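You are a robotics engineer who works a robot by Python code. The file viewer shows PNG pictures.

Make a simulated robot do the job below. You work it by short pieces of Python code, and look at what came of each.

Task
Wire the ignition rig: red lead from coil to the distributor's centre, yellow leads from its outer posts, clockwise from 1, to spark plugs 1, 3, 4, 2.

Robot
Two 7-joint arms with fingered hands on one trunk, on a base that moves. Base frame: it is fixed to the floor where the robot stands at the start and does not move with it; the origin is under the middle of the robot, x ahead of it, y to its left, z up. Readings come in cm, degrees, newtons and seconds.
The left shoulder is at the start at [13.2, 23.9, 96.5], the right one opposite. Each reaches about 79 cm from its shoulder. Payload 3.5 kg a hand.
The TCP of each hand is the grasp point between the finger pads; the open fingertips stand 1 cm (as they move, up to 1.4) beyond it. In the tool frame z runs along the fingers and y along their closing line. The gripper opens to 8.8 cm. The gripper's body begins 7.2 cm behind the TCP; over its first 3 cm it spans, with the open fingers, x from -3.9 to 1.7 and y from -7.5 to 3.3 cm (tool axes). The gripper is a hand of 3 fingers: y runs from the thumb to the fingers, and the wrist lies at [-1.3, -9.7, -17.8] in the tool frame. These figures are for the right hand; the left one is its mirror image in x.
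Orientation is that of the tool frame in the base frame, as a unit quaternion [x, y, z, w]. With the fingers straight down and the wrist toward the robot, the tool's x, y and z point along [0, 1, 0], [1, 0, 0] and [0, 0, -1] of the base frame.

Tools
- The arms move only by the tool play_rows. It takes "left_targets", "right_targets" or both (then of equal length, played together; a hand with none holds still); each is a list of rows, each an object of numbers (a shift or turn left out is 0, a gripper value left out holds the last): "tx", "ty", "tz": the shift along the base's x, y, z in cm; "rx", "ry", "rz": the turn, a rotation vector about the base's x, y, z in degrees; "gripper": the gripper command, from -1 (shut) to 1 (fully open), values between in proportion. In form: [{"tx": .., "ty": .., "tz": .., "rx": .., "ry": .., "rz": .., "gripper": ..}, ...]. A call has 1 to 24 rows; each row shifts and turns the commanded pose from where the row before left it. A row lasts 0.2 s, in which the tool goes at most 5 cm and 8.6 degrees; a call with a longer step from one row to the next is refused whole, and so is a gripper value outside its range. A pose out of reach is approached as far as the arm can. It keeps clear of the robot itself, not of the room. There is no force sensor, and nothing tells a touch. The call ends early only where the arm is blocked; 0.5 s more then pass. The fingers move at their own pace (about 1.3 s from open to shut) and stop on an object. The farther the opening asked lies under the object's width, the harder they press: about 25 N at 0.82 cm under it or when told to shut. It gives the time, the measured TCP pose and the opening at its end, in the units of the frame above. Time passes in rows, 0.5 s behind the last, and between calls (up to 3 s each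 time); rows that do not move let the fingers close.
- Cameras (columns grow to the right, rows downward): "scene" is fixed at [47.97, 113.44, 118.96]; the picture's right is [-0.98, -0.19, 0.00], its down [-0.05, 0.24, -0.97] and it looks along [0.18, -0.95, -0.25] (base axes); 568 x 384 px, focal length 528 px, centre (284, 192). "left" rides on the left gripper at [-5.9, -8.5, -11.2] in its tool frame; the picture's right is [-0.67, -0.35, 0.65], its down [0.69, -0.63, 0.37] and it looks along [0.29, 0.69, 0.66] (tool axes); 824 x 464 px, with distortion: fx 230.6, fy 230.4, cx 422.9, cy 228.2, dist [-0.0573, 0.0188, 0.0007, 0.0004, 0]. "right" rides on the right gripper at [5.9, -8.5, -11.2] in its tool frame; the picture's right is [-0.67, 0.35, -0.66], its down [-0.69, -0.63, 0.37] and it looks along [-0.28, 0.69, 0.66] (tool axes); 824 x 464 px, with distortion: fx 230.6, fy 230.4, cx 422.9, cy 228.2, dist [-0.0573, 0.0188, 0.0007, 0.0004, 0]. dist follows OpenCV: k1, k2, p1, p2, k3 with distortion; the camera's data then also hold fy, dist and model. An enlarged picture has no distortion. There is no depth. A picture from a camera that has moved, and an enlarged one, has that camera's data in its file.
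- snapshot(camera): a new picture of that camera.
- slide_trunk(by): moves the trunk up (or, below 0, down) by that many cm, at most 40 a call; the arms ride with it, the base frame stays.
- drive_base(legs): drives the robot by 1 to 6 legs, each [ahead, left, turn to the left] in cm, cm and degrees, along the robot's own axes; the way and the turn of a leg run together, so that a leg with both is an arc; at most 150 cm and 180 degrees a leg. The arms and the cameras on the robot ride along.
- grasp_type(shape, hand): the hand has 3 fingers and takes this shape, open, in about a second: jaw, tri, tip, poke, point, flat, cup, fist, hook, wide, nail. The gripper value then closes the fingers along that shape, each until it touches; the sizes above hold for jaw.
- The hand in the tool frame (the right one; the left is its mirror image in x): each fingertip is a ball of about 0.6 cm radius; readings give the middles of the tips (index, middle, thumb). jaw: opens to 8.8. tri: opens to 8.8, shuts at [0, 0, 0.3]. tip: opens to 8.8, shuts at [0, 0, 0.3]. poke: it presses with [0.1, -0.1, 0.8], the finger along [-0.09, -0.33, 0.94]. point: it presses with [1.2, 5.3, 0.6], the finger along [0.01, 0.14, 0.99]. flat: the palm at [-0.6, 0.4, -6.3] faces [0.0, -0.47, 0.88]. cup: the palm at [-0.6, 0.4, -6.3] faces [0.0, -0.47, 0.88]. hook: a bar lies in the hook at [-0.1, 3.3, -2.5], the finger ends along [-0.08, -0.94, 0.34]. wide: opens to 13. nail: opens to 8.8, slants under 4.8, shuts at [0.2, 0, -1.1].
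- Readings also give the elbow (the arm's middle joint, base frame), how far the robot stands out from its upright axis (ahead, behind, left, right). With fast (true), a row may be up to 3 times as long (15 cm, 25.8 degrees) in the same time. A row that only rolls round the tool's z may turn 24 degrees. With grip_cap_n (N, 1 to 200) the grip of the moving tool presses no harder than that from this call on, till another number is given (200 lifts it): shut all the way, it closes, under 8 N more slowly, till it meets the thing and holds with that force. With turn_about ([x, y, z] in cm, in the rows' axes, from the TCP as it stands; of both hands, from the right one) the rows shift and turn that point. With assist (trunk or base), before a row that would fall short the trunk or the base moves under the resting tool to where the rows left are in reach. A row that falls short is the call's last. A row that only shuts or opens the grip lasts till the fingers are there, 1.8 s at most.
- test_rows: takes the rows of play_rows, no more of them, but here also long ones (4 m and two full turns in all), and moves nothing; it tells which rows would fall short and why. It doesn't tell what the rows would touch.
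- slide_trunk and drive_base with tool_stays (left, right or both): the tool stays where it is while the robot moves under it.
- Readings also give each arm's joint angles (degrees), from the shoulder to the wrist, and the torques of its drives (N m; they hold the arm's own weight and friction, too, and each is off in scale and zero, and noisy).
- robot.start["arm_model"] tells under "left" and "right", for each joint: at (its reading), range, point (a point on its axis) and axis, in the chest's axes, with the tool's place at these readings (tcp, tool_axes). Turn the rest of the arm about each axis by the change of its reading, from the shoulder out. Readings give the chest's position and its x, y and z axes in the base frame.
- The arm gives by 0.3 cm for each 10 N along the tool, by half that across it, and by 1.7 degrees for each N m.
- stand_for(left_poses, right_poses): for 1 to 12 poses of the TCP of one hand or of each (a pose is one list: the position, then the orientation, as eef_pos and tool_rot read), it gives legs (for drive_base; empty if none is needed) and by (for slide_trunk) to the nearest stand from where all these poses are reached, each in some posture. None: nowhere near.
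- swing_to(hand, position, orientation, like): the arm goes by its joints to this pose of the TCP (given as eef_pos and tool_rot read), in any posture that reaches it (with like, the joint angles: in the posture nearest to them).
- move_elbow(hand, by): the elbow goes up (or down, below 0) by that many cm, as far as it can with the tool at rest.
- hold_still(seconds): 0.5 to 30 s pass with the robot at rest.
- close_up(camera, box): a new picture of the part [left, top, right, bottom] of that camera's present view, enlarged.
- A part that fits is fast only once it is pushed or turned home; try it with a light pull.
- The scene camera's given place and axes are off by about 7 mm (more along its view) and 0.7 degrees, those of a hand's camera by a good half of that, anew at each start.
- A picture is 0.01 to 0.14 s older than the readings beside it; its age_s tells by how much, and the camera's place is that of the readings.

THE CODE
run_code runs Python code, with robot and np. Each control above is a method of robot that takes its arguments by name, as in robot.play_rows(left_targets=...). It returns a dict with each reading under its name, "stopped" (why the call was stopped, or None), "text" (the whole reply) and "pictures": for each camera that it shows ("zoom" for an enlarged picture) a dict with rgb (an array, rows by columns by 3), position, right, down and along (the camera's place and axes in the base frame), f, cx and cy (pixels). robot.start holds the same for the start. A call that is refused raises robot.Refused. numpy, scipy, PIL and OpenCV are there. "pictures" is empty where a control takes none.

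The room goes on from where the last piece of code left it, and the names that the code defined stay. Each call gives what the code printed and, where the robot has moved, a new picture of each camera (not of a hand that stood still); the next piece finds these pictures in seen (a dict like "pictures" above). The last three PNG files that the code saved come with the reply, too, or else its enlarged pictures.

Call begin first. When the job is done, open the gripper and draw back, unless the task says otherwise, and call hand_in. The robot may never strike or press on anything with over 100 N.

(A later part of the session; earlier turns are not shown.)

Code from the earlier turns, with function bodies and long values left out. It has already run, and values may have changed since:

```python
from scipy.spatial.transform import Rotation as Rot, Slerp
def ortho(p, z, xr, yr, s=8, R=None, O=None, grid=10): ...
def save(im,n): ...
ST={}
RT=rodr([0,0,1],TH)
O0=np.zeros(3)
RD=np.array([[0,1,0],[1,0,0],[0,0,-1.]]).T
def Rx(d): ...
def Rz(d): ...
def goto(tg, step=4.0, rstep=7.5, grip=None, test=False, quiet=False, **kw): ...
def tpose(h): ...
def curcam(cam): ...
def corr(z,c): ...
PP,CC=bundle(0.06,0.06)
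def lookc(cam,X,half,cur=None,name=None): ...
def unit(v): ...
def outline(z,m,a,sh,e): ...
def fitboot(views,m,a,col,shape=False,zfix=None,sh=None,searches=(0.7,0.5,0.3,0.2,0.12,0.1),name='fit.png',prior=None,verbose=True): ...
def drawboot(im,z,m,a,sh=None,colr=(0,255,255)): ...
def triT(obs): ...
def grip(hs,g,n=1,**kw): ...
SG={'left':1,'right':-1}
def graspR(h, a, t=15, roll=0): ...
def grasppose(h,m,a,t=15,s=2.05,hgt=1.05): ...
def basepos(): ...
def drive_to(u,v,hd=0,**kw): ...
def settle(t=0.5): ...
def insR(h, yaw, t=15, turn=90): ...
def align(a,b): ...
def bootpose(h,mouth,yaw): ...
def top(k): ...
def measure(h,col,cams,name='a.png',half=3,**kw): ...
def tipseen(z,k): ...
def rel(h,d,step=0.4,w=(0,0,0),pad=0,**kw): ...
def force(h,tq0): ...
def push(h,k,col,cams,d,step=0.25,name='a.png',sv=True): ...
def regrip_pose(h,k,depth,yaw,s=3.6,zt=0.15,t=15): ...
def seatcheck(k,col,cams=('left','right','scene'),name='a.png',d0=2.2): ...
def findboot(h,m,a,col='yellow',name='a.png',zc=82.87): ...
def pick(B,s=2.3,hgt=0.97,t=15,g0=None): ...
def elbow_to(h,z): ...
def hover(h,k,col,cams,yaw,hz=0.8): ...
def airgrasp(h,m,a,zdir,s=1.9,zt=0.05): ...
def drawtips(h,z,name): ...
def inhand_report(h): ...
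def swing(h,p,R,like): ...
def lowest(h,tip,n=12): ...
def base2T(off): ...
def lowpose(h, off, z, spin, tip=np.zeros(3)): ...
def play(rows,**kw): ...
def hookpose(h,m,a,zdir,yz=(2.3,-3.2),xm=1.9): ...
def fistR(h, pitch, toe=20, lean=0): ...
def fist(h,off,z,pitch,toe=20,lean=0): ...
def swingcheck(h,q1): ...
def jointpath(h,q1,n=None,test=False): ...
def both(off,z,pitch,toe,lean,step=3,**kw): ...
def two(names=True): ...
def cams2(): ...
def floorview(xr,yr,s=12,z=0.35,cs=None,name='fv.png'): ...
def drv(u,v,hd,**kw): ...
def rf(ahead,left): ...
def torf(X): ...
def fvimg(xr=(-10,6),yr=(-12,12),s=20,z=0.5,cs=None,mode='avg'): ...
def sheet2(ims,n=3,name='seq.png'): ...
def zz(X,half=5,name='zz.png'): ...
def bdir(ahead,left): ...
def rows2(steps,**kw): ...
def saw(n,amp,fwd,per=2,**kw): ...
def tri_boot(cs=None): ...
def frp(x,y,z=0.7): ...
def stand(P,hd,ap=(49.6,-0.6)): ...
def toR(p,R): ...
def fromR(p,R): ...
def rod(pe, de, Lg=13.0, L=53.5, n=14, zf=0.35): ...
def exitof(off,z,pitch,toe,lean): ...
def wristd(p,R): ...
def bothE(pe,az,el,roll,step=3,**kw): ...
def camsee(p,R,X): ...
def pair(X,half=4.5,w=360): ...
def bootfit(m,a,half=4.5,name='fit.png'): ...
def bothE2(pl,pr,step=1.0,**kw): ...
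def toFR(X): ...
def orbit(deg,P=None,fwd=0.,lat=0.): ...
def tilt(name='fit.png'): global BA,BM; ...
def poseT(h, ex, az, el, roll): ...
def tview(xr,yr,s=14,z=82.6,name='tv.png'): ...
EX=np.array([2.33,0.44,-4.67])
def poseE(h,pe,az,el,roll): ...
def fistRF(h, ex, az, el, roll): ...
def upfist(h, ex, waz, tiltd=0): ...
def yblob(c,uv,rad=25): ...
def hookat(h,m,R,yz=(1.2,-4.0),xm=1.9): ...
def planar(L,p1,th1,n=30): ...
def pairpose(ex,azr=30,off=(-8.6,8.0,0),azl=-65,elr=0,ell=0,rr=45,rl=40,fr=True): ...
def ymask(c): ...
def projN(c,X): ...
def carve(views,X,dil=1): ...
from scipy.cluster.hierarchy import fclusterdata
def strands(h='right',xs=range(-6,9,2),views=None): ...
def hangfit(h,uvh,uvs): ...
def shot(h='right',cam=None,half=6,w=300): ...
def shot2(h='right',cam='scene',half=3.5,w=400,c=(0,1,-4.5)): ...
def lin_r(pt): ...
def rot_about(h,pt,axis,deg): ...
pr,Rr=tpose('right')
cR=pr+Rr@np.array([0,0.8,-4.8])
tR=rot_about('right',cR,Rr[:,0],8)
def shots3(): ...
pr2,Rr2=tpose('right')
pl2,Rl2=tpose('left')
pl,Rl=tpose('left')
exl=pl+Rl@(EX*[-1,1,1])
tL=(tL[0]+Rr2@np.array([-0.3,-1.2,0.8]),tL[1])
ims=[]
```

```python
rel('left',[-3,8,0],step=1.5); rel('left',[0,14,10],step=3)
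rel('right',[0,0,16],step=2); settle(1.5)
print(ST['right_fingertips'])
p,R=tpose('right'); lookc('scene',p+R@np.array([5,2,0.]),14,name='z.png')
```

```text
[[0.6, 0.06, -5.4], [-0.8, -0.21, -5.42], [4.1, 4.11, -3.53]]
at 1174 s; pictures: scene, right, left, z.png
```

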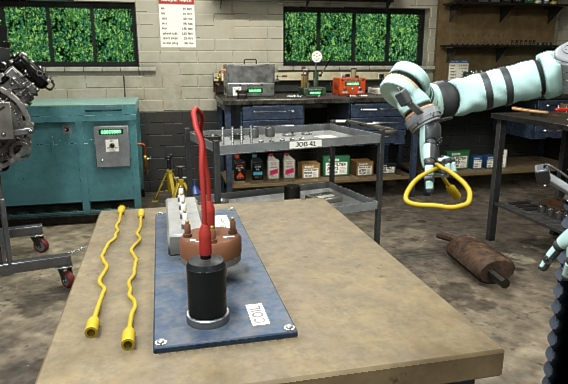

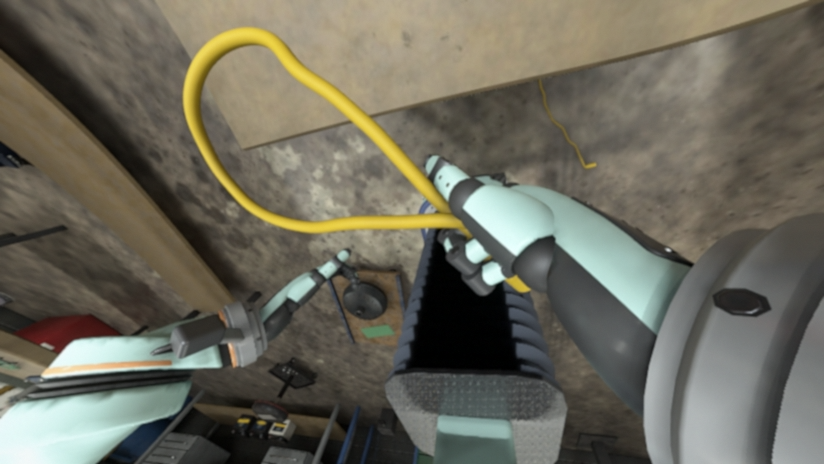

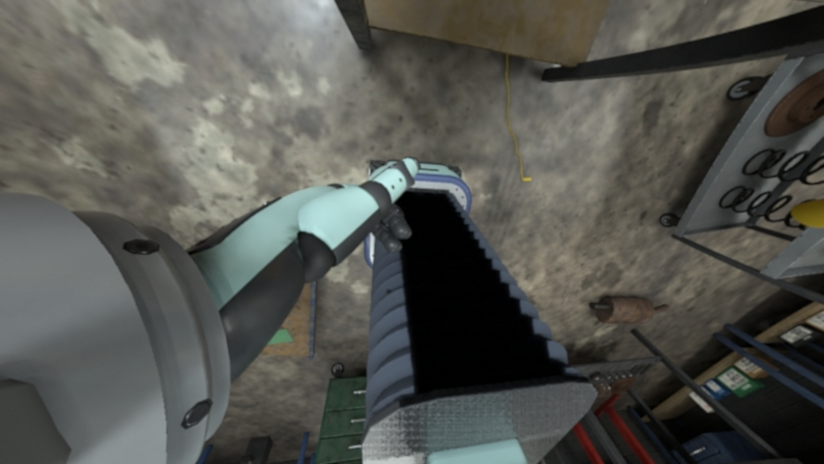

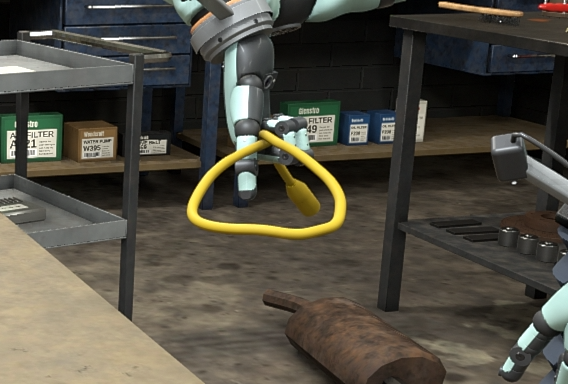

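```python
p,R=tpose('right')
views=[corr(curcam('right'),CC['right']),lookc('scene',p+R@np.array([5,2,0.]),14)]
g=np.mgrid[2:22:0.25,-4:12:0.25,-9:14:0.25].reshape(3,-1).T
K=(carve(views,g@R.T+p,dil=0)-p)@R; print(len(K))
for x in range(3,22,1):
    k=K[np.abs(K[:,0]-x)<0.13]
    if len(k)>1:
        lab=fclusterdata(k,0.6,criterion='distance'); print(x,[(np.round(k[lab==l].mean(0)[1:],1).tolist(),int((lab==l).sum())) for l in set(lab)])
print(np.round(R,2))
```

```text
4532
3 [([6.0, -0.6], 17), ([-0.0, -4.0], 26), ([3.8, 2.8], 21), ([2.2, 0.1], 64)]
4 [([5.7, -0.7], 17), ([3.1, 3.5], 21), ([1.9, 1.0], 32), ([-0.8, -2.7], 23), ([0.7, -4.5], 6)]
5 [([5.5, -0.9], 15), ([0.8, -4.3], 7), ([-1.1, -1.1], 24), ([1.4, 1.8], 12), ([2.1, 4.0], 27)]
6 [([5.3, -1.0], 15), ([-0.2, 2.6], 72), ([0.9, -4.3], 9)]
7 [([-0.8, 3.3], 60), ([1.0, -4.2], 10), ([5.2, -1.2], 14)]
8 [([-1.2, 3.8], 54), ([5.1, -1.2], 12), ([1.1, -4.1], 9)]
9 [([-1.6, 3.9], 49), ([4.8, -1.3], 14), ([1.2, -3.8], 9)]
10 [([4.6, -1.4], 13), ([1.4, -3.5], 10), ([-2.9, 1.0], 19), ([-0.7, 6.1], 14)]
11 [([1.5, -3.2], 10), ([4.3, -1.3], 13), ([-3.1, -0.2], 5), ([-0.5, 6.6], 15), ([-1.3, 4.1], 7)]
12 [([-2.6, -0.1], 6), ([-0.3, 6.8], 11), ([-1.4, 3.9], 38), ([4.0, -1.3], 11), ([1.6, -2.9], 12)]
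13 [([-0.2, 6.6], 13), ([-0.9, 4.7], 16), ([-1.9, -0.7], 10), ([2.8, -2.0], 27)]
14 [([0.0, 6.4], 13), ([1.4, -1.7], 44)]
15 [([0.3, 5.6], 15), ([1.7, -1.4], 31)]
16 [([2.1, -0.1], 19), ([0.6, 4.1], 22), ([1.4, 1.5], 2)]
17 [([1.4, 2.5], 10)]
[[ 0.86  0.14 -0.48]
 [ 0.5  -0.24  0.83]
 [-0.   -0.96 -0.27]]
at 1174 s; pictures: 2038_zoom.png
```

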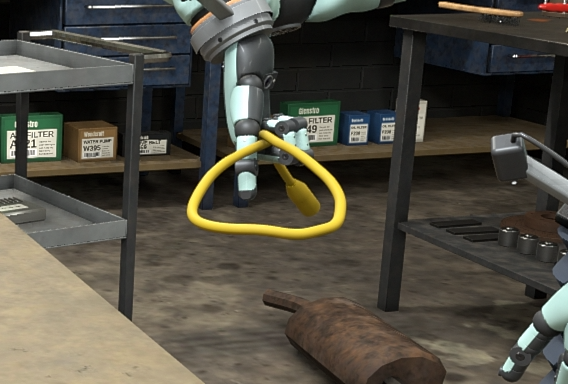

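```python
LOOP=np.array([(2.0,0.5,-4.7),(4,0.7,-4.5),(8,1.1,-4.1),(12,1.6,-2.9),(14,1.9,-1.7),(16,2.1,-0.1),(17,1.4,2.5),(16,0.6,4.1),(15,0.3,5.6),(12,-0.3,6.8),(10,-0.7,6.1),(8,-1,4),(5,-1.1,-1.1),(3,0,-4)])
p,R=tpose('right'); R2_=Rz(27)@R; fist=np.array([38,-6,99.]); pR=fist-R2_@np.array([2,0.5,-4.7])
goto({'right':(pR,R2_)},step=2.5,rstep=5)
LW=LOOP@R2_.T+pR; print(np.round(LW,1))
nose=pR+R2_@np.array([16.3,0.9,3.6]); print(nose)
zl=unit(np.array([0,-1,-1.])); yl=unit(np.array([0,-1,1.])); RL=np.c_[np.cross(yl,zl),yl,zl]; print(RL)
def lhook(X): return (np.array(X)-RL@np.array([0,3.3,-2.6]),RL)
goto({'left':lhook(nose+[0,10,9])},test=True)
goto({'left':lhook(nose+[0,10,9])},step=3)
goto({'left':lhook(nose+[0,-2,5])},step=2); settle(0.5)
ims=[]; shot2(cam='scene',half=14,w=600,c=(6,1,0)); sheet2(ims,1)
```

```text
right at [33.06 -5.14 98.19] err [ 0.06  0.02 -0.  ] rot err 0.41 q [  69.   48.  -52.   86.  158. -126.  130.] elb [ 23. -33. 110.] w 0.0
[[38.  -6.  99. ]
 [39.  -4.2 98.7]
 [40.9 -0.7 98.2]
 [42.2  3.2 97.4]
 [42.4  5.4 96.8]
 [42.2  7.9 96.2]
 [40.5 10.2 96.1]
 [38.5 10.3 96.4]
 [36.7 10.3 96.3]
 [33.9  8.5 96.6]
 [33.3  6.5 97.2]
 [33.9  3.8 98. ]
 [36.3 -1.4 99.5]
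 [37.9 -4.7 99.3]]
[39.13 10.28 96.3 ]
[[ 1.    0.    0.  ]
 [ 0.   -0.71 -0.71]
 [ 0.    0.71 -0.71]]
every row is in reach
left fingertips at the last pose, as now bent (base frame): [[27.3, 33.5, 103.9], [28.9, 33.6, 103.8], [23.8, 32.7, 106.2]]
left at [ 39.04  20.86 101.04] err [-0.09  0.09 -0.08] rot err 0.31 q [ 39.  48. -17.  91. 154. -82. -46.] elb [ 14.  50. 100.] w 4.0
left at [39.23  8.58 96.93] err [ 0.11 -0.2  -0.19] rot err 0.39 q [ 42.  34. -26.  92. 135. -69. -46.] elb [17. 43. 97.] w 4.0
at 1183 s; pictures: scene, right, left, seq.png
```

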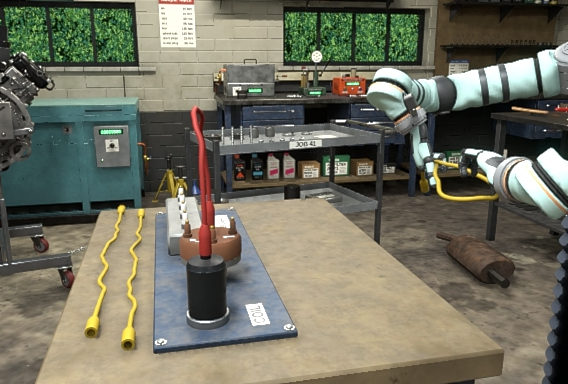

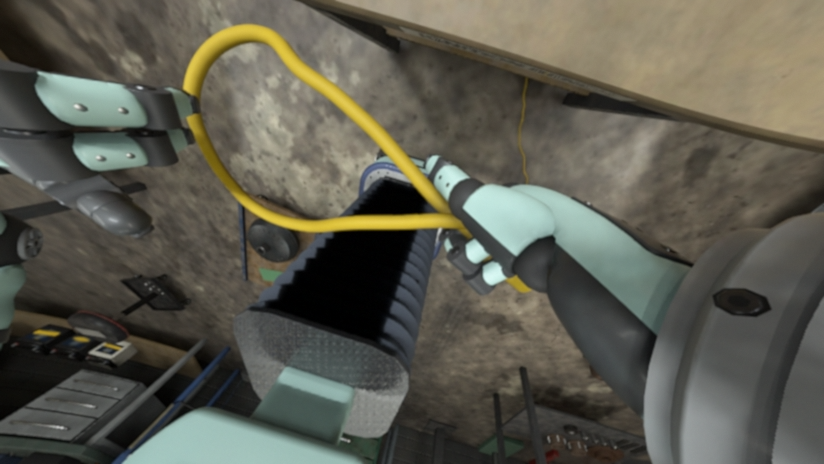

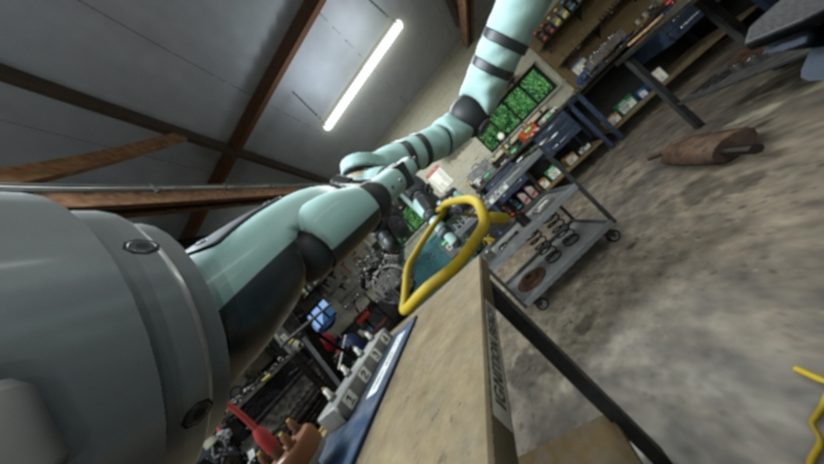

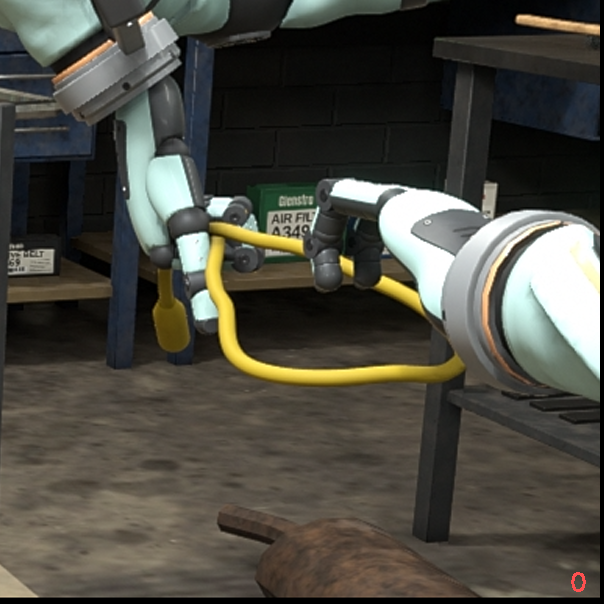

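```python
goto({'left':lhook(nose+[-0.5,-2.5,0])},step=1.2)
ims=[]
for d in [0,1.2,2.2]:
    goto({'left':lhook(nose+[-0.5,d,0.3+0.3*d])},step=0.6); settle(0.5)
    shot2(cam='scene',half=10,w=400,c=(2,2,-3)); shot2(cam='right',half=10,w=400,c=(8,1,0)); print(ST['right_fingertips'],ST['left_fingertips'])
sheet2(ims,2)
```

```text
left at [38.42  8.39 92.03] err [-0.21  0.11 -0.09] rot err 0.25 q [ 38.  31. -27.  88. 134. -70. -53.] elb [15. 42. 95.] w 4.0
left at [38.71 10.92 92.42] err [ 0.09  0.15 -0.  ] rot err 0.20 q [ 38.  33. -25.  88. 138. -73. -53.] elb [14. 43. 95.] w 4.0
[[0.6, 0.06, -5.4], [-0.8, -0.21, -5.42], [4.1, 4.11, -3.53]] [[-0.75, 2.86, -1.38], [0.81, 3.07, -0.9], [-4.2, 4.04, -3.54]]
left at [38.46 11.96 92.84] err [-0.17 -0.02  0.06] rot err 0.29 q [ 37.  35. -24.  89. 139. -74. -53.] elb [14. 44. 95.] w 4.0
[[0.6, 0.06, -5.4], [-0.8, -0.21, -5.42], [4.1, 4.11, -3.53]] [[-0.71, 2.72, -1.42], [0.81, 3.07, -0.9], [-4.2, 4.04, -3.54]]
left at [38.68 12.89 92.94] err [ 0.05 -0.09 -0.14] rot err 0.36 q [ 37.  36. -23.  88. 140. -75. -53.] elb [14. 44. 96.] w 3.99
[[0.6, 0.06, -5.4], [-0.8, -0.21, -5.42], [4.1, 4.11, -3.53]] [[-0.74, 2.81, -1.35], [0.81, 3.07, -0.9], [-4.2, 4.04, -3.54]]
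at 1189 s; pictures: scene, left, seq.png
```

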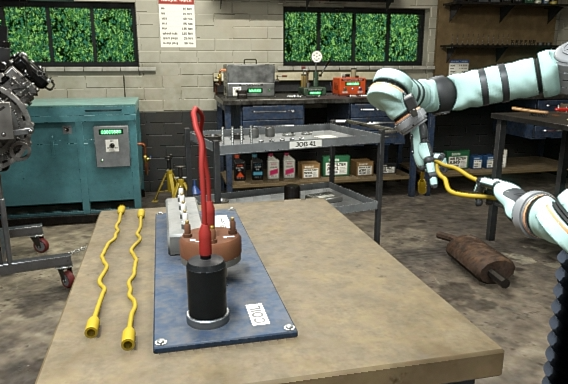

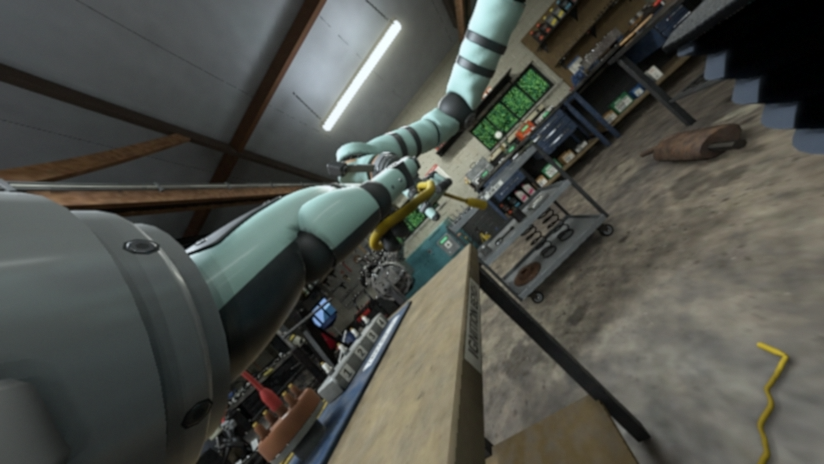

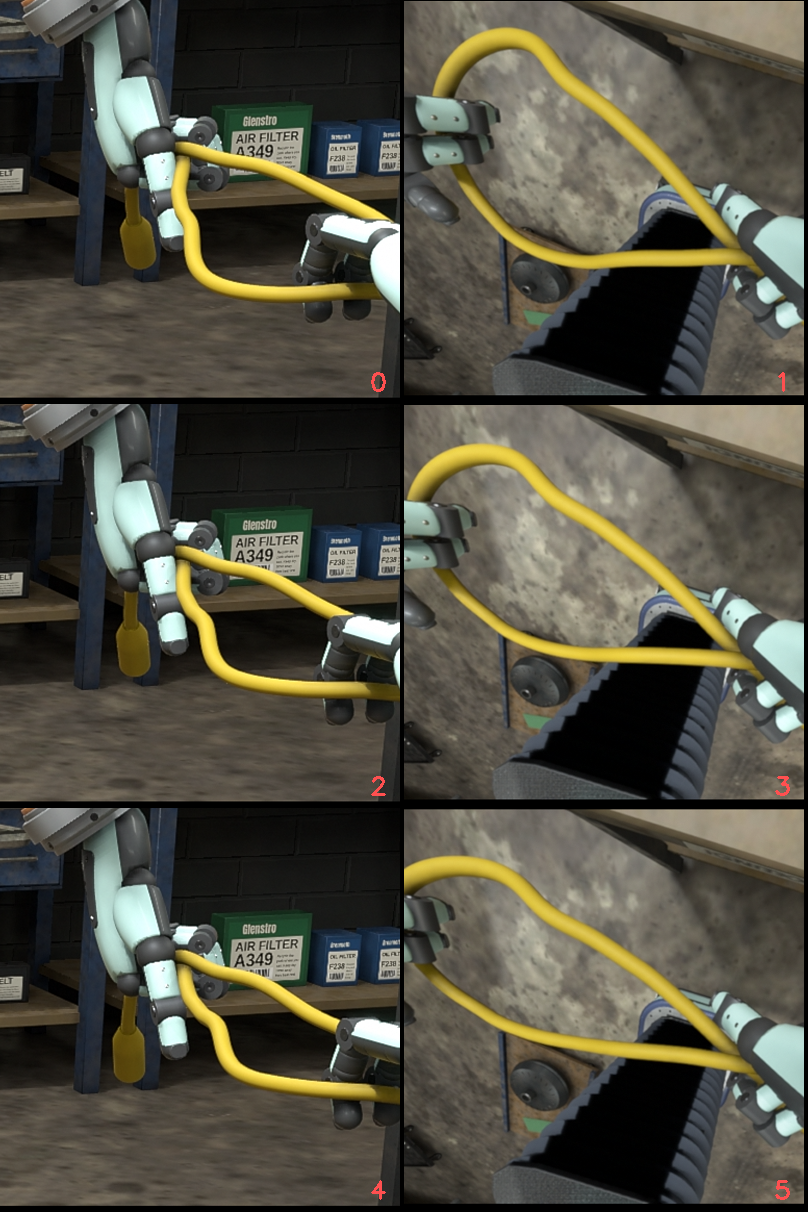

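```python
ims=[]
for d in [3.0,3.8,4.6]:
    goto({'left':lhook(nose+[-0.5,d,1.2])},step=0.4); settle(0.5)
    shot2(cam='scene',half=8,w=330,c=(-2,3,-5)); shot2(cam='left',half=8,w=330,c=(-2,3,-5)); shot2(cam='right',half=11,w=330,c=(9,1,1)); print(ST['right_fingertips'],ST['left_fingertips'],np.round(tpose('right')[0]-pR,2))
sheet2(ims,3)
```

```text
left at [38.64 13.64 93.47] err [ 0.02 -0.13  0.15] rot err 0.28 q [ 36.  37. -23.  88. 142. -76. -53.] elb [13. 45. 96.] w 3.99
[[0.6, 0.06, -5.4], [-0.8, -0.21, -5.42], [4.1, 4.11, -3.53]] [[-0.74, 2.81, -1.35], [0.84, 3.12, -0.9], [-4.2, 4.04, -3.54]] [ 0.03  0.21 -0.01]
left at [38.53 14.46 93.27] err [-0.1  -0.12 -0.05] rot err 0.57 q [ 36.  38. -22.  88. 142. -77. -52.] elb [14. 45. 96.] w 4.01
[[0.6, 0.06, -5.4], [-0.93, -0.18, -5.52], [4.1, 4.11, -3.53]] [[-0.68, 2.92, -1.48], [0.93, 3.27, -0.93], [-4.2, 4.04, -3.54]] [ 0.06  0.38 -0.03]
left at [38.64 15.15 93.39] err [ 0.01 -0.22  0.07] rot err 0.51 q [ 36.  38. -22.  89. 143. -77. -53.] elb [13. 46. 96.] w 4.01
[[0.6, 0.06, -5.4], [-0.93, -0.18, -5.52], [3.73, 4.39, -3.51]] [[-0.66, 2.9, -1.42], [0.84, 3.13, -0.95], [-4.2, 4.04, -3.54]] [-0.13  0.51  0.06]
at 1194 s; pictures: scene, right, left, seq.png
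```

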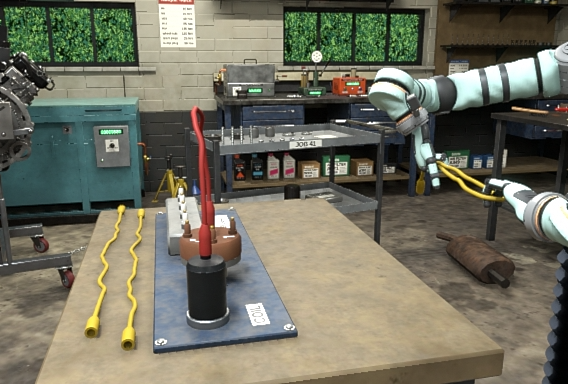

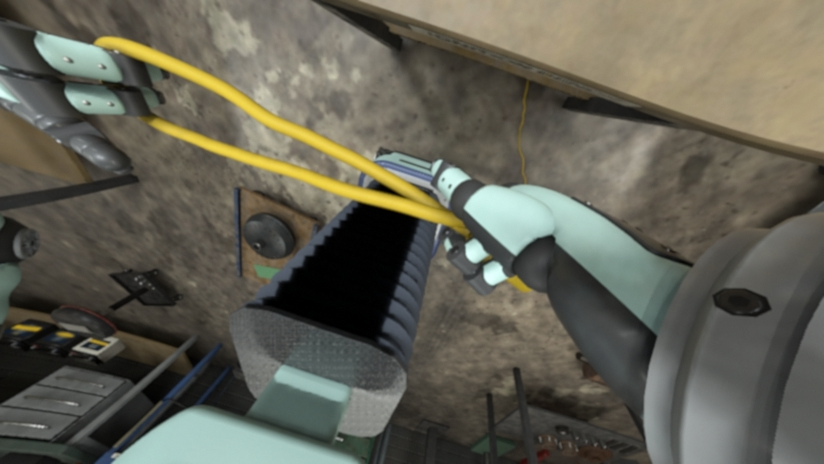

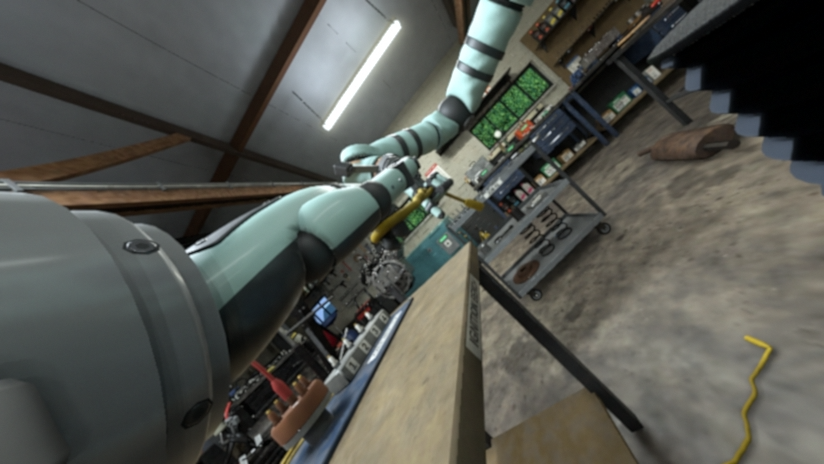

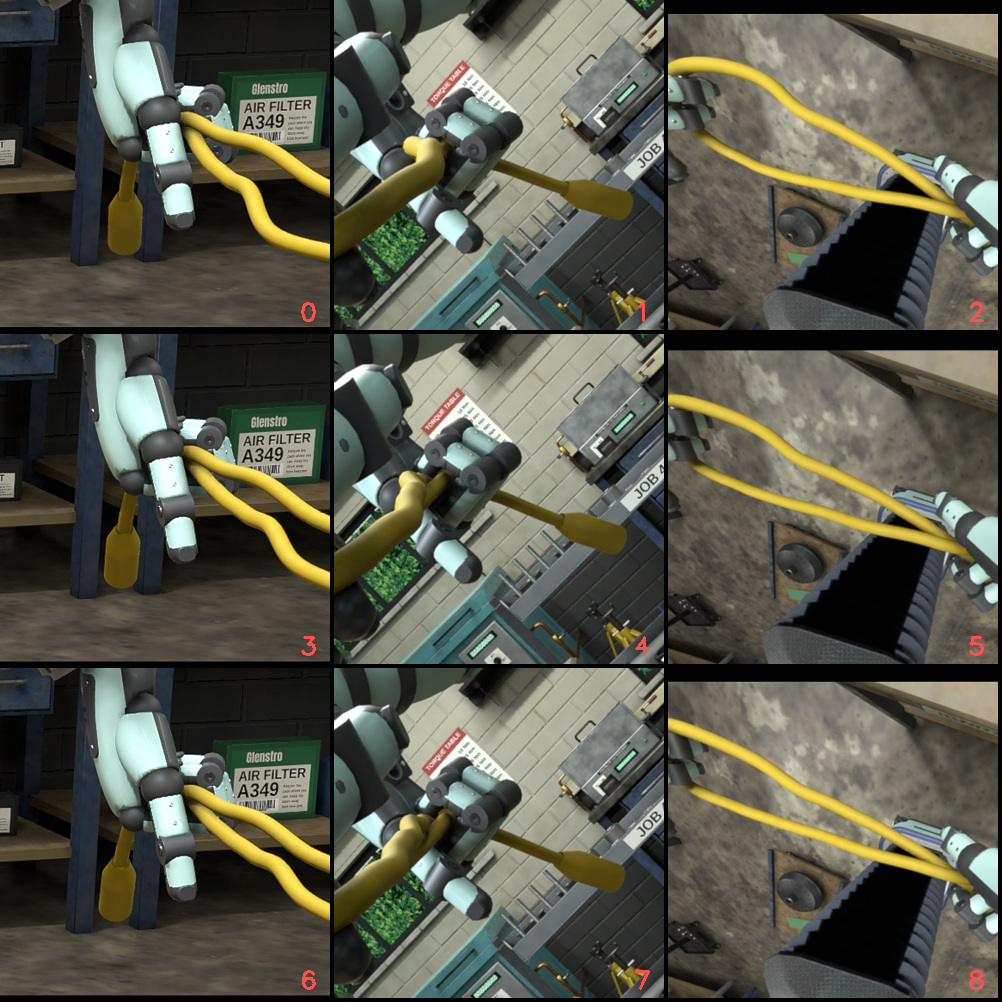

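```python
ims=[]
def sh3():
    shot2(cam='scene',half=8,w=330,c=(-2,3,-5)); shot2(cam='left',half=8,w=330,c=(-2,3,-5)); shot2(cam='right',half=5,w=330,c=(0,0,-5)); print(ST['right_fingertips'],np.round(tpose('right')[0]-pR,2))
grip(['right'],-1,3,grip_cap_n=8); settle(1.5); sh3()
grip(['right'],-1,3,grip_cap_n=4); settle(1.5); sh3()
sheet2(ims,3)
```

```text
[[0.54, -0.04, -5.42], [-0.76, -0.21, -5.4], [3.73, 4.39, -3.51]] [-0.12  0.53  0.06]
[[0.54, -0.04, -5.42], [-0.76, -0.21, -5.4], [3.73, 4.39, -3.51]] [-0.12  0.5   0.06]
at 1198 s; pictures: scene, seq.png
```

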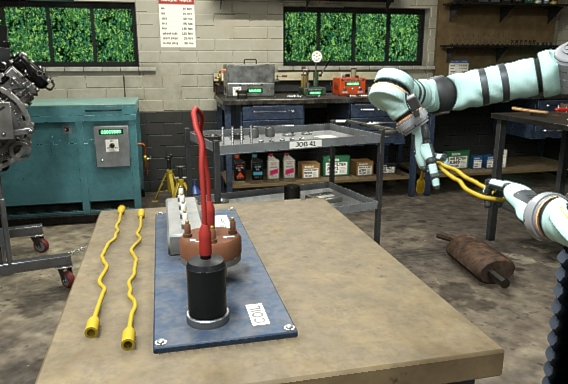

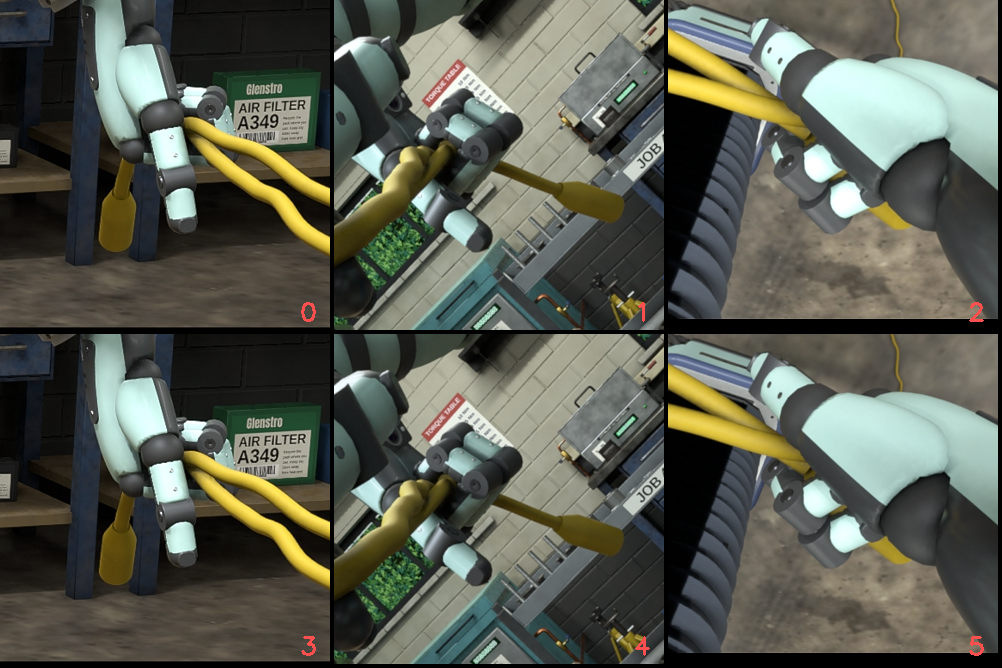

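```python
ims=[]
for k in range(3):
    rel('left',[0,0.6,0],step=0.3); settle(0.5); sh3()
sheet2(ims,3); print(ST['left_fingertips'])
```

```text
[[0.54, -0.04, -5.42], [-0.81, -0.3, -5.37], [3.65, 4.24, -3.56]] [-0.06  0.74 -0.05]
[[0.54, -0.04, -5.42], [-0.81, -0.3, -5.37], [3.65, 4.24, -3.56]] [-0.23  0.98  0.08]
[[0.55, -0.11, -5.27], [-0.76, -0.3, -5.48], [3.65, 4.24, -3.56]] [-0.22  0.84  0.2 ]
[[-0.58, 2.61, -1.52], [0.81, 3.29, -0.92], [-4.2, 4.04, -3.54]]
at 1202 s; pictures: scene, left, seq.png
```

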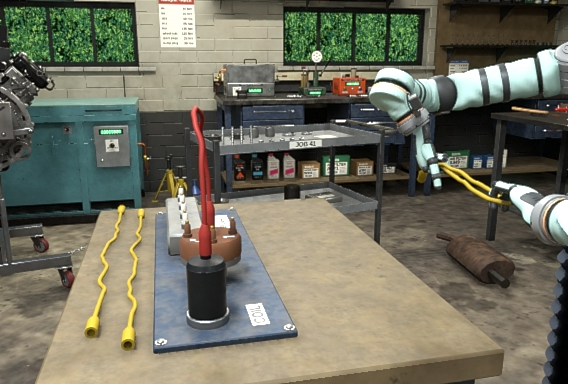

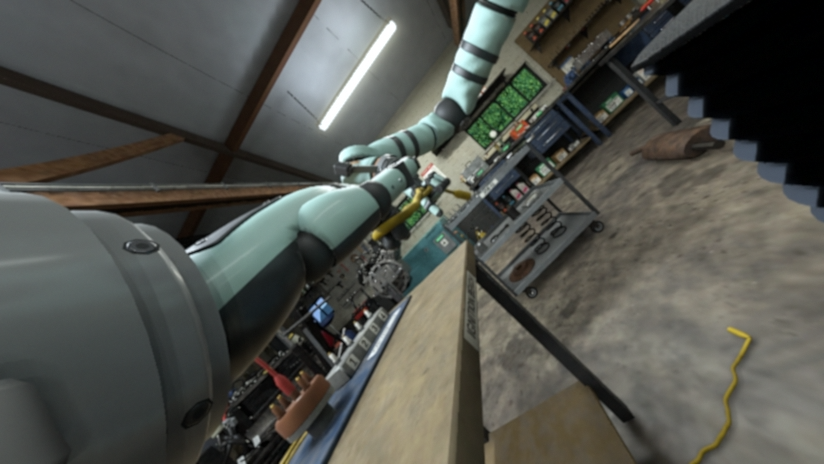

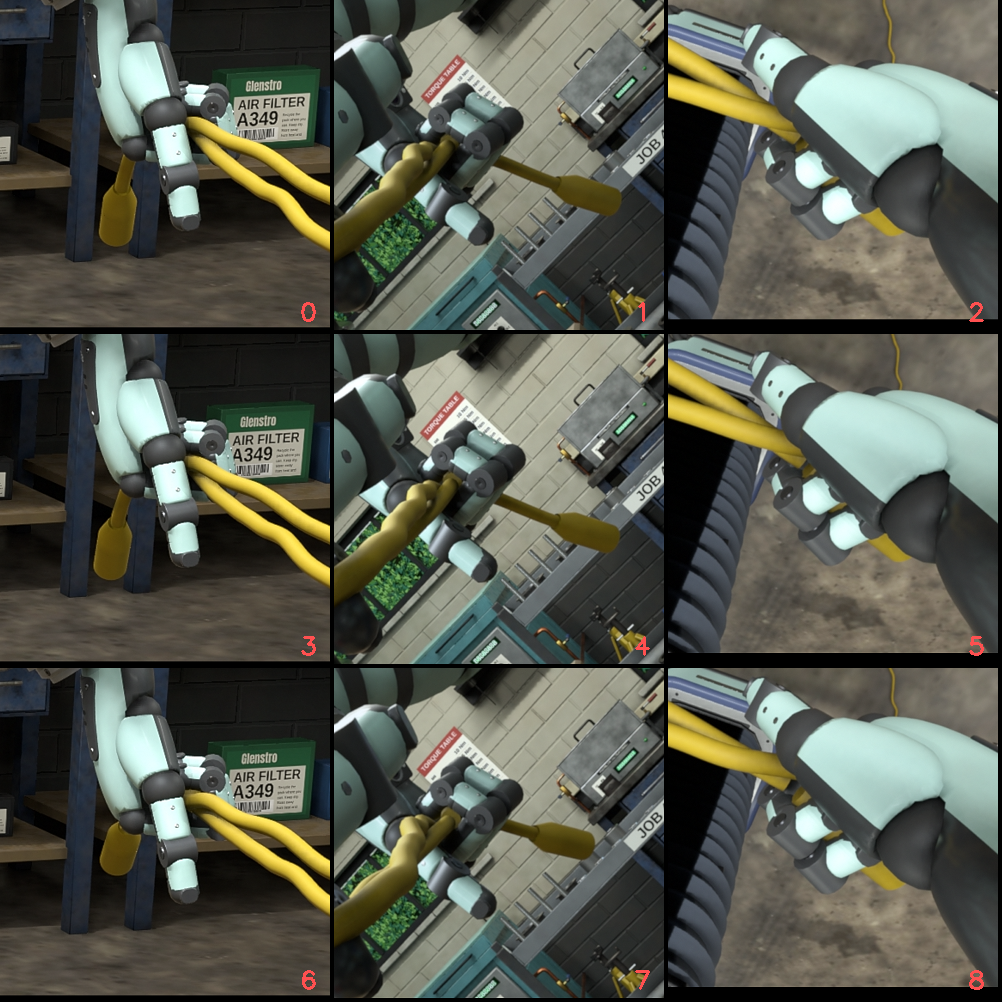

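```python
ims=[]
for k in range(3):
    rel('left',[0,0.7,0],step=0.35); settle(0.5); sh3()
sheet2(ims,3); print(ST['left_fingertips'])
```

```text
[[0.72, -0.17, -5.37], [-0.76, -0.3, -5.48], [4.17, 3.98, -3.53]] [-0.27  0.97  0.07]
[[0.67, -0.23, -5.25], [-0.76, -0.3, -5.48], [4.17, 3.98, -3.53]] [-0.3   1.18 -0.06]
[[0.69, -0.26, -5.23], [-0.75, -0.32, -5.4], [4.27, 3.95, -3.47]] [-0.19  1.17  0.13]
[[-0.73, 2.86, -1.35], [0.9, 3.32, -0.93], [-4.2, 4.04, -3.54]]
at 1207 s; pictures: scene, right, left, seq.png
```

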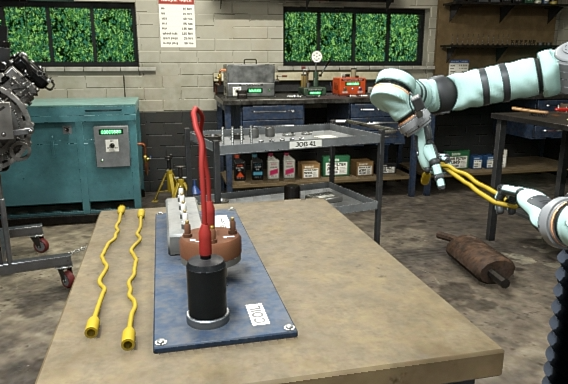

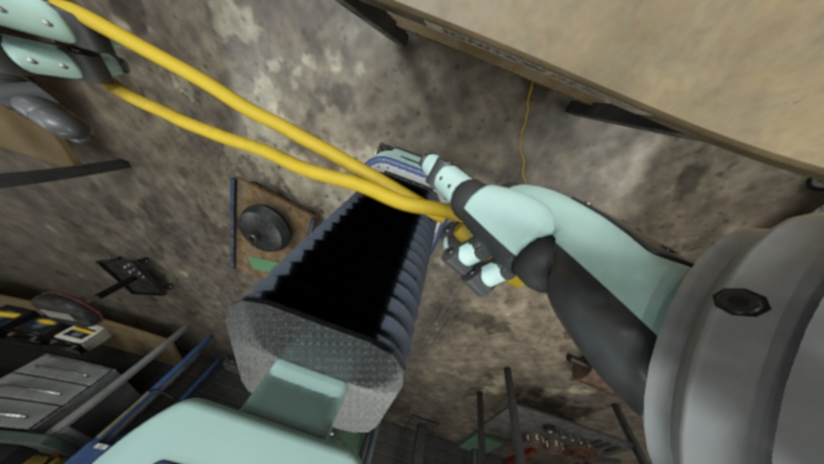

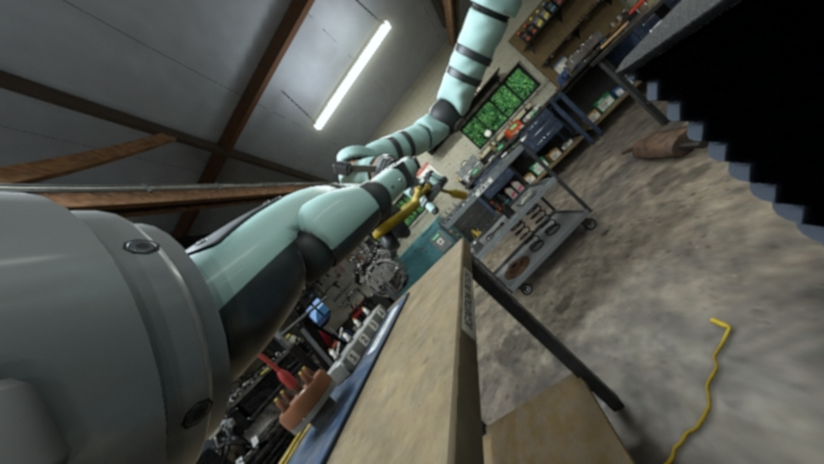

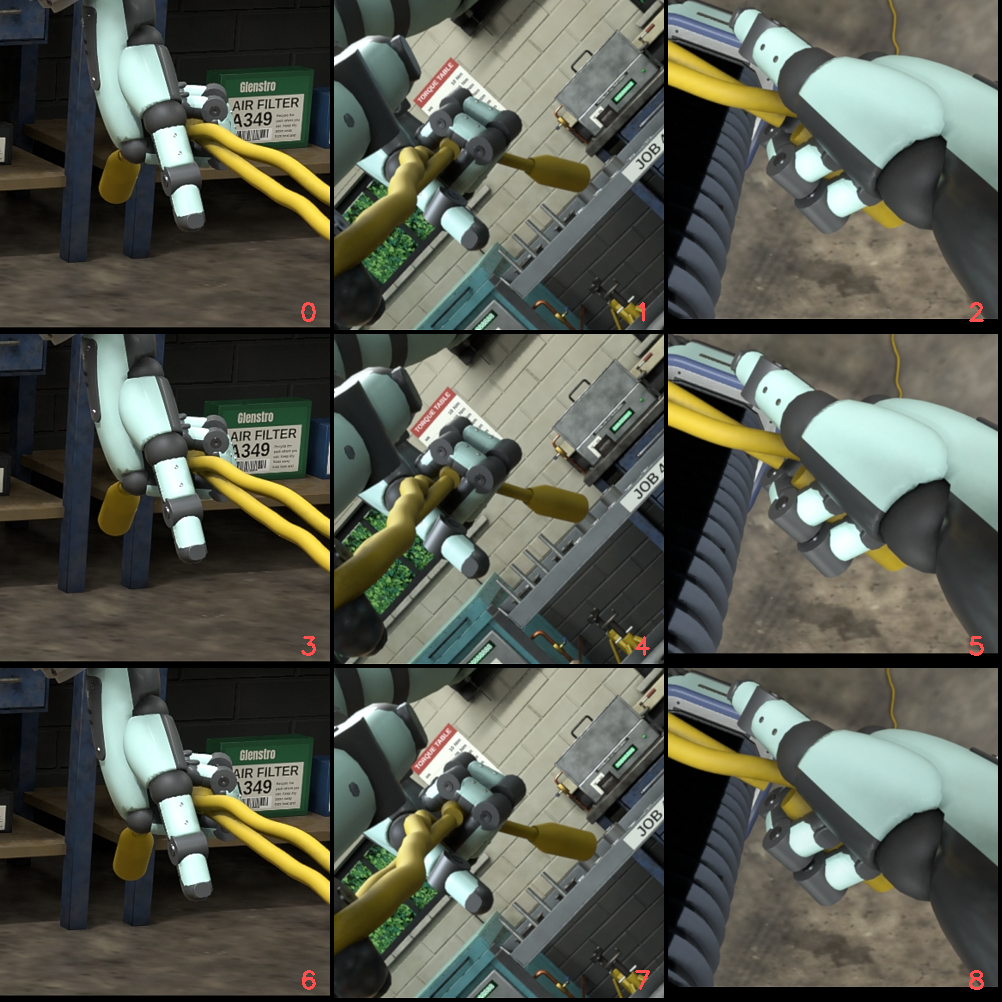

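```python
rel('left',[0,-2.0,0],step=0.5)
grip(['right'],-1,3,grip_cap_n=25); settle(1.5)
goto({'left':lhook(nose+[-0.5,-2.0,0])},step=1.0)
goto({'left':lhook(nose+[-0.5,-2.0,7])},step=1.5)
goto({'left':(tpose('left')[0]+[0,10,6],Rz(0)@RL)},step=3); settle(1)
def loopshape(cam2='scene',half=15):
    p,R=tpose('right')
    views=[corr(curcam('right'),CC['right']),lookc(cam2,p+R@np.array([9,1,0.]),half,name='z.png')]
    g=np.mgrid[2:24:0.25,-6:10:0.25,-9:14:0.25].reshape(3,-1).T
    K=(carve(views,g@R.T+p,dil=0)-p)@R
    for x in range(4,24,1):
        k=K[np.abs(K[:,0]-x)<0.13]
        if len(k)>1:
            lab=fclusterdata(k,0.6,criterion='distance'); print(x,[(np.round(k[lab==l].mean(0)[1:],1).tolist(),int((lab==l).sum())) for l in set(lab)])
loopshape(); print(ST['right_fingertips'])
```

```text
left at [38.79  9.35 92.27] err [0.17 0.57 0.15] rot err 1.73 q [ 37.  31. -25.  88. 136. -71. -54.] elb [14. 42. 94.] w 4.0
left at [38.66  8.76 99.24] err [ 0.03 -0.01  0.12] rot err 0.30 q [ 43.  36. -26.  95. 135. -68. -43.] elb [17. 43. 97.] w 4.0
left at [ 38.54  18.74 105.27] err [-0.12 -0.02  0.03] rot err 0.30 q [ 42.  50. -17.  96. 152. -78. -40.] elb [ 15.  50. 102.] w 4.0
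4 [([2.1, -2.6], 94), ([8.8, 6.3], 45), ([8.5, 2.3], 41)]
5 [([8.3, 6.3], 46), ([8.1, 1.9], 34), ([-0.5, -3.0], 19), ([-0.5, -4.7], 4), ([2.9, -2.1], 68)]
6 [([7.4, 6.0], 48), ([-0.5, -2.4], 23), ([-0.6, -4.7], 3), ([4.7, -0.6], 97)]
7 [([-0.9, -4.8], 2), ([4.7, -0.5], 99), ([5.5, 4.8], 80), ([-0.5, -1.6], 19)]
8 [([3.1, 2.9], 129), ([4.4, -0.7], 97), ([-1.0, -4.8], 1)]
9 [([2.4, 2.6], 110), ([4.3, -0.6], 90), ([-1.3, -4.8], 1)]
10 [([3.9, -0.7], 92), ([2.0, 2.1], 80)]
11 [([2.8, 3.3], 61), ([4.2, -0.4], 80), ([-1.5, -2.6], 13)]
12 [([-2.0, -4.0], 11), ([3.3, 3.9], 42), ([4.6, 0.1], 54)]
13 [([-0.8, -3.5], 9), ([3.6, 4.3], 25), ([5.0, 0.5], 50)]
14 [([4.2, 4.8], 18), ([0.4, -2.7], 12), ([4.9, 0.2], 44)]
15 [([4.7, 5.1], 16), ([3.1, -1.1], 42)]
16 [([3.4, -0.6], 34), ([5.1, 5.3], 13)]
17 [([5.2, 5.3], 12), ([4.3, 0.3], 16)]
18 [([4.5, 1.0], 13), ([5.3, 5.0], 13)]
19 [([4.9, 3.3], 37)]
20 [([5.0, 3.4], 2)]
[[0.59, -0.17, -5.4], [-0.76, -0.28, -5.68], [4.19, 4.04, -3.48]]
at 1217 s; pictures: scene, right, left, z.png
```

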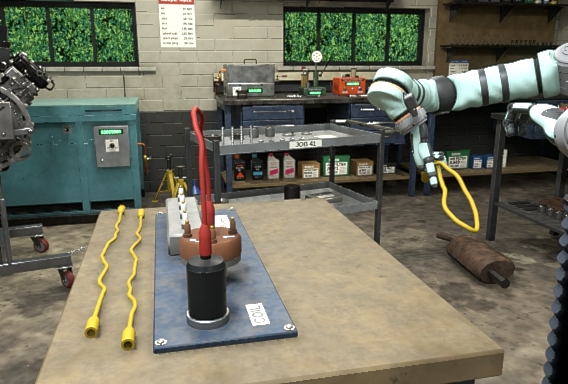

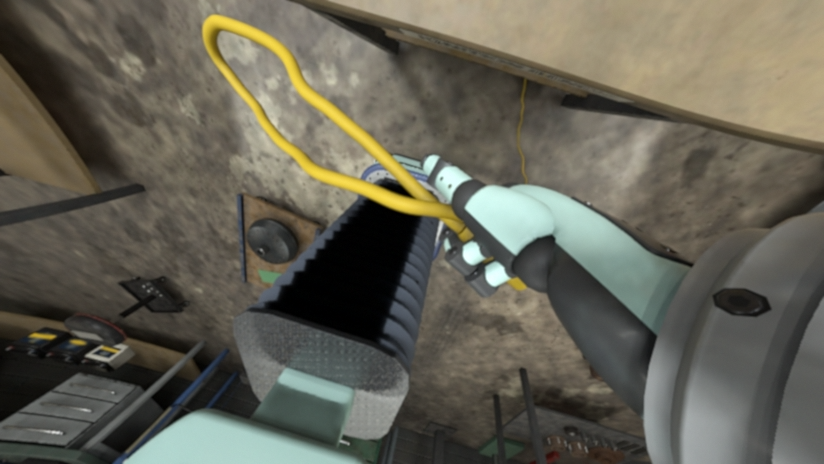

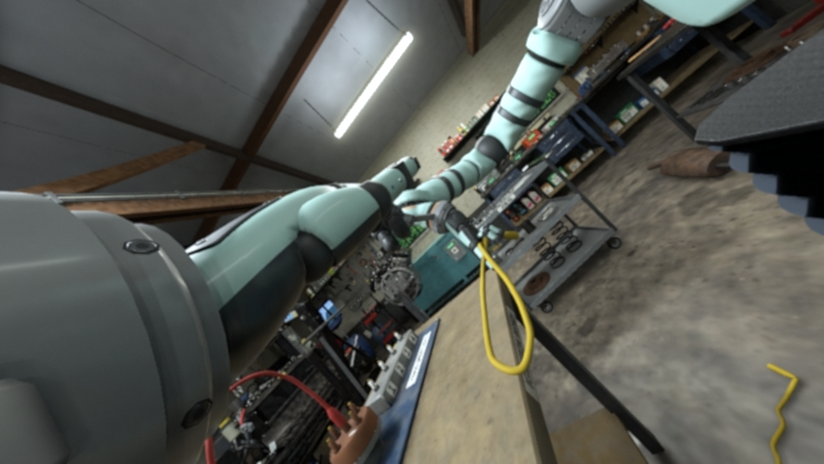

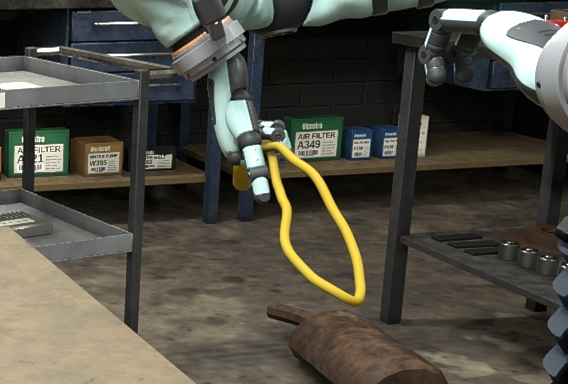

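```python
print(SG)
goto({'right':fistRF('right',[38,-28,102],25,-20,25)},step=3)
goto({'left':(np.array([30,38,104.]),RD@Rx(-25))},step=3)
c=corr(curcam('left'),CC['left'])
im=np.array(ortho(c,0,(-80,140),(-20,160),4,R=RT,O=O0,grid=20)); save(im,'fv.png')
```

```text
{'left': 1, 'right': -1}
!! ['right hand out of reach, approached as far as the arm can: row 5 (row 5: joint 5 at its end (1 is at the shoulder); short by 0.3 cm and 1.0 degrees)']
STOPPED short
right at [ 26.15 -16.46 100.93] err [ 1.34  2.45 -0.47] rot err 6.42 q [  74.   82.  -66.  110.  164. -111.  142.] elb [ 14. -44. 119.] w 0.0
!! ['left hand out of reach, approached as far as the arm can: row 12 (row 12: joint 1, 4 at its end (1 is at the shoulder); short by 1.2 cm and 5.0 degrees)']
STOPPED short
left at [ 31.17  35.41 104.02] err [ 1.17 -2.59  0.02] rot err 12.61 q [-67. 101.  63. 144.  30. -38.  96.] elb [ -5.  59. 124.] w 4.0
at 1222 s; pictures: scene, right, left, fv.png
```

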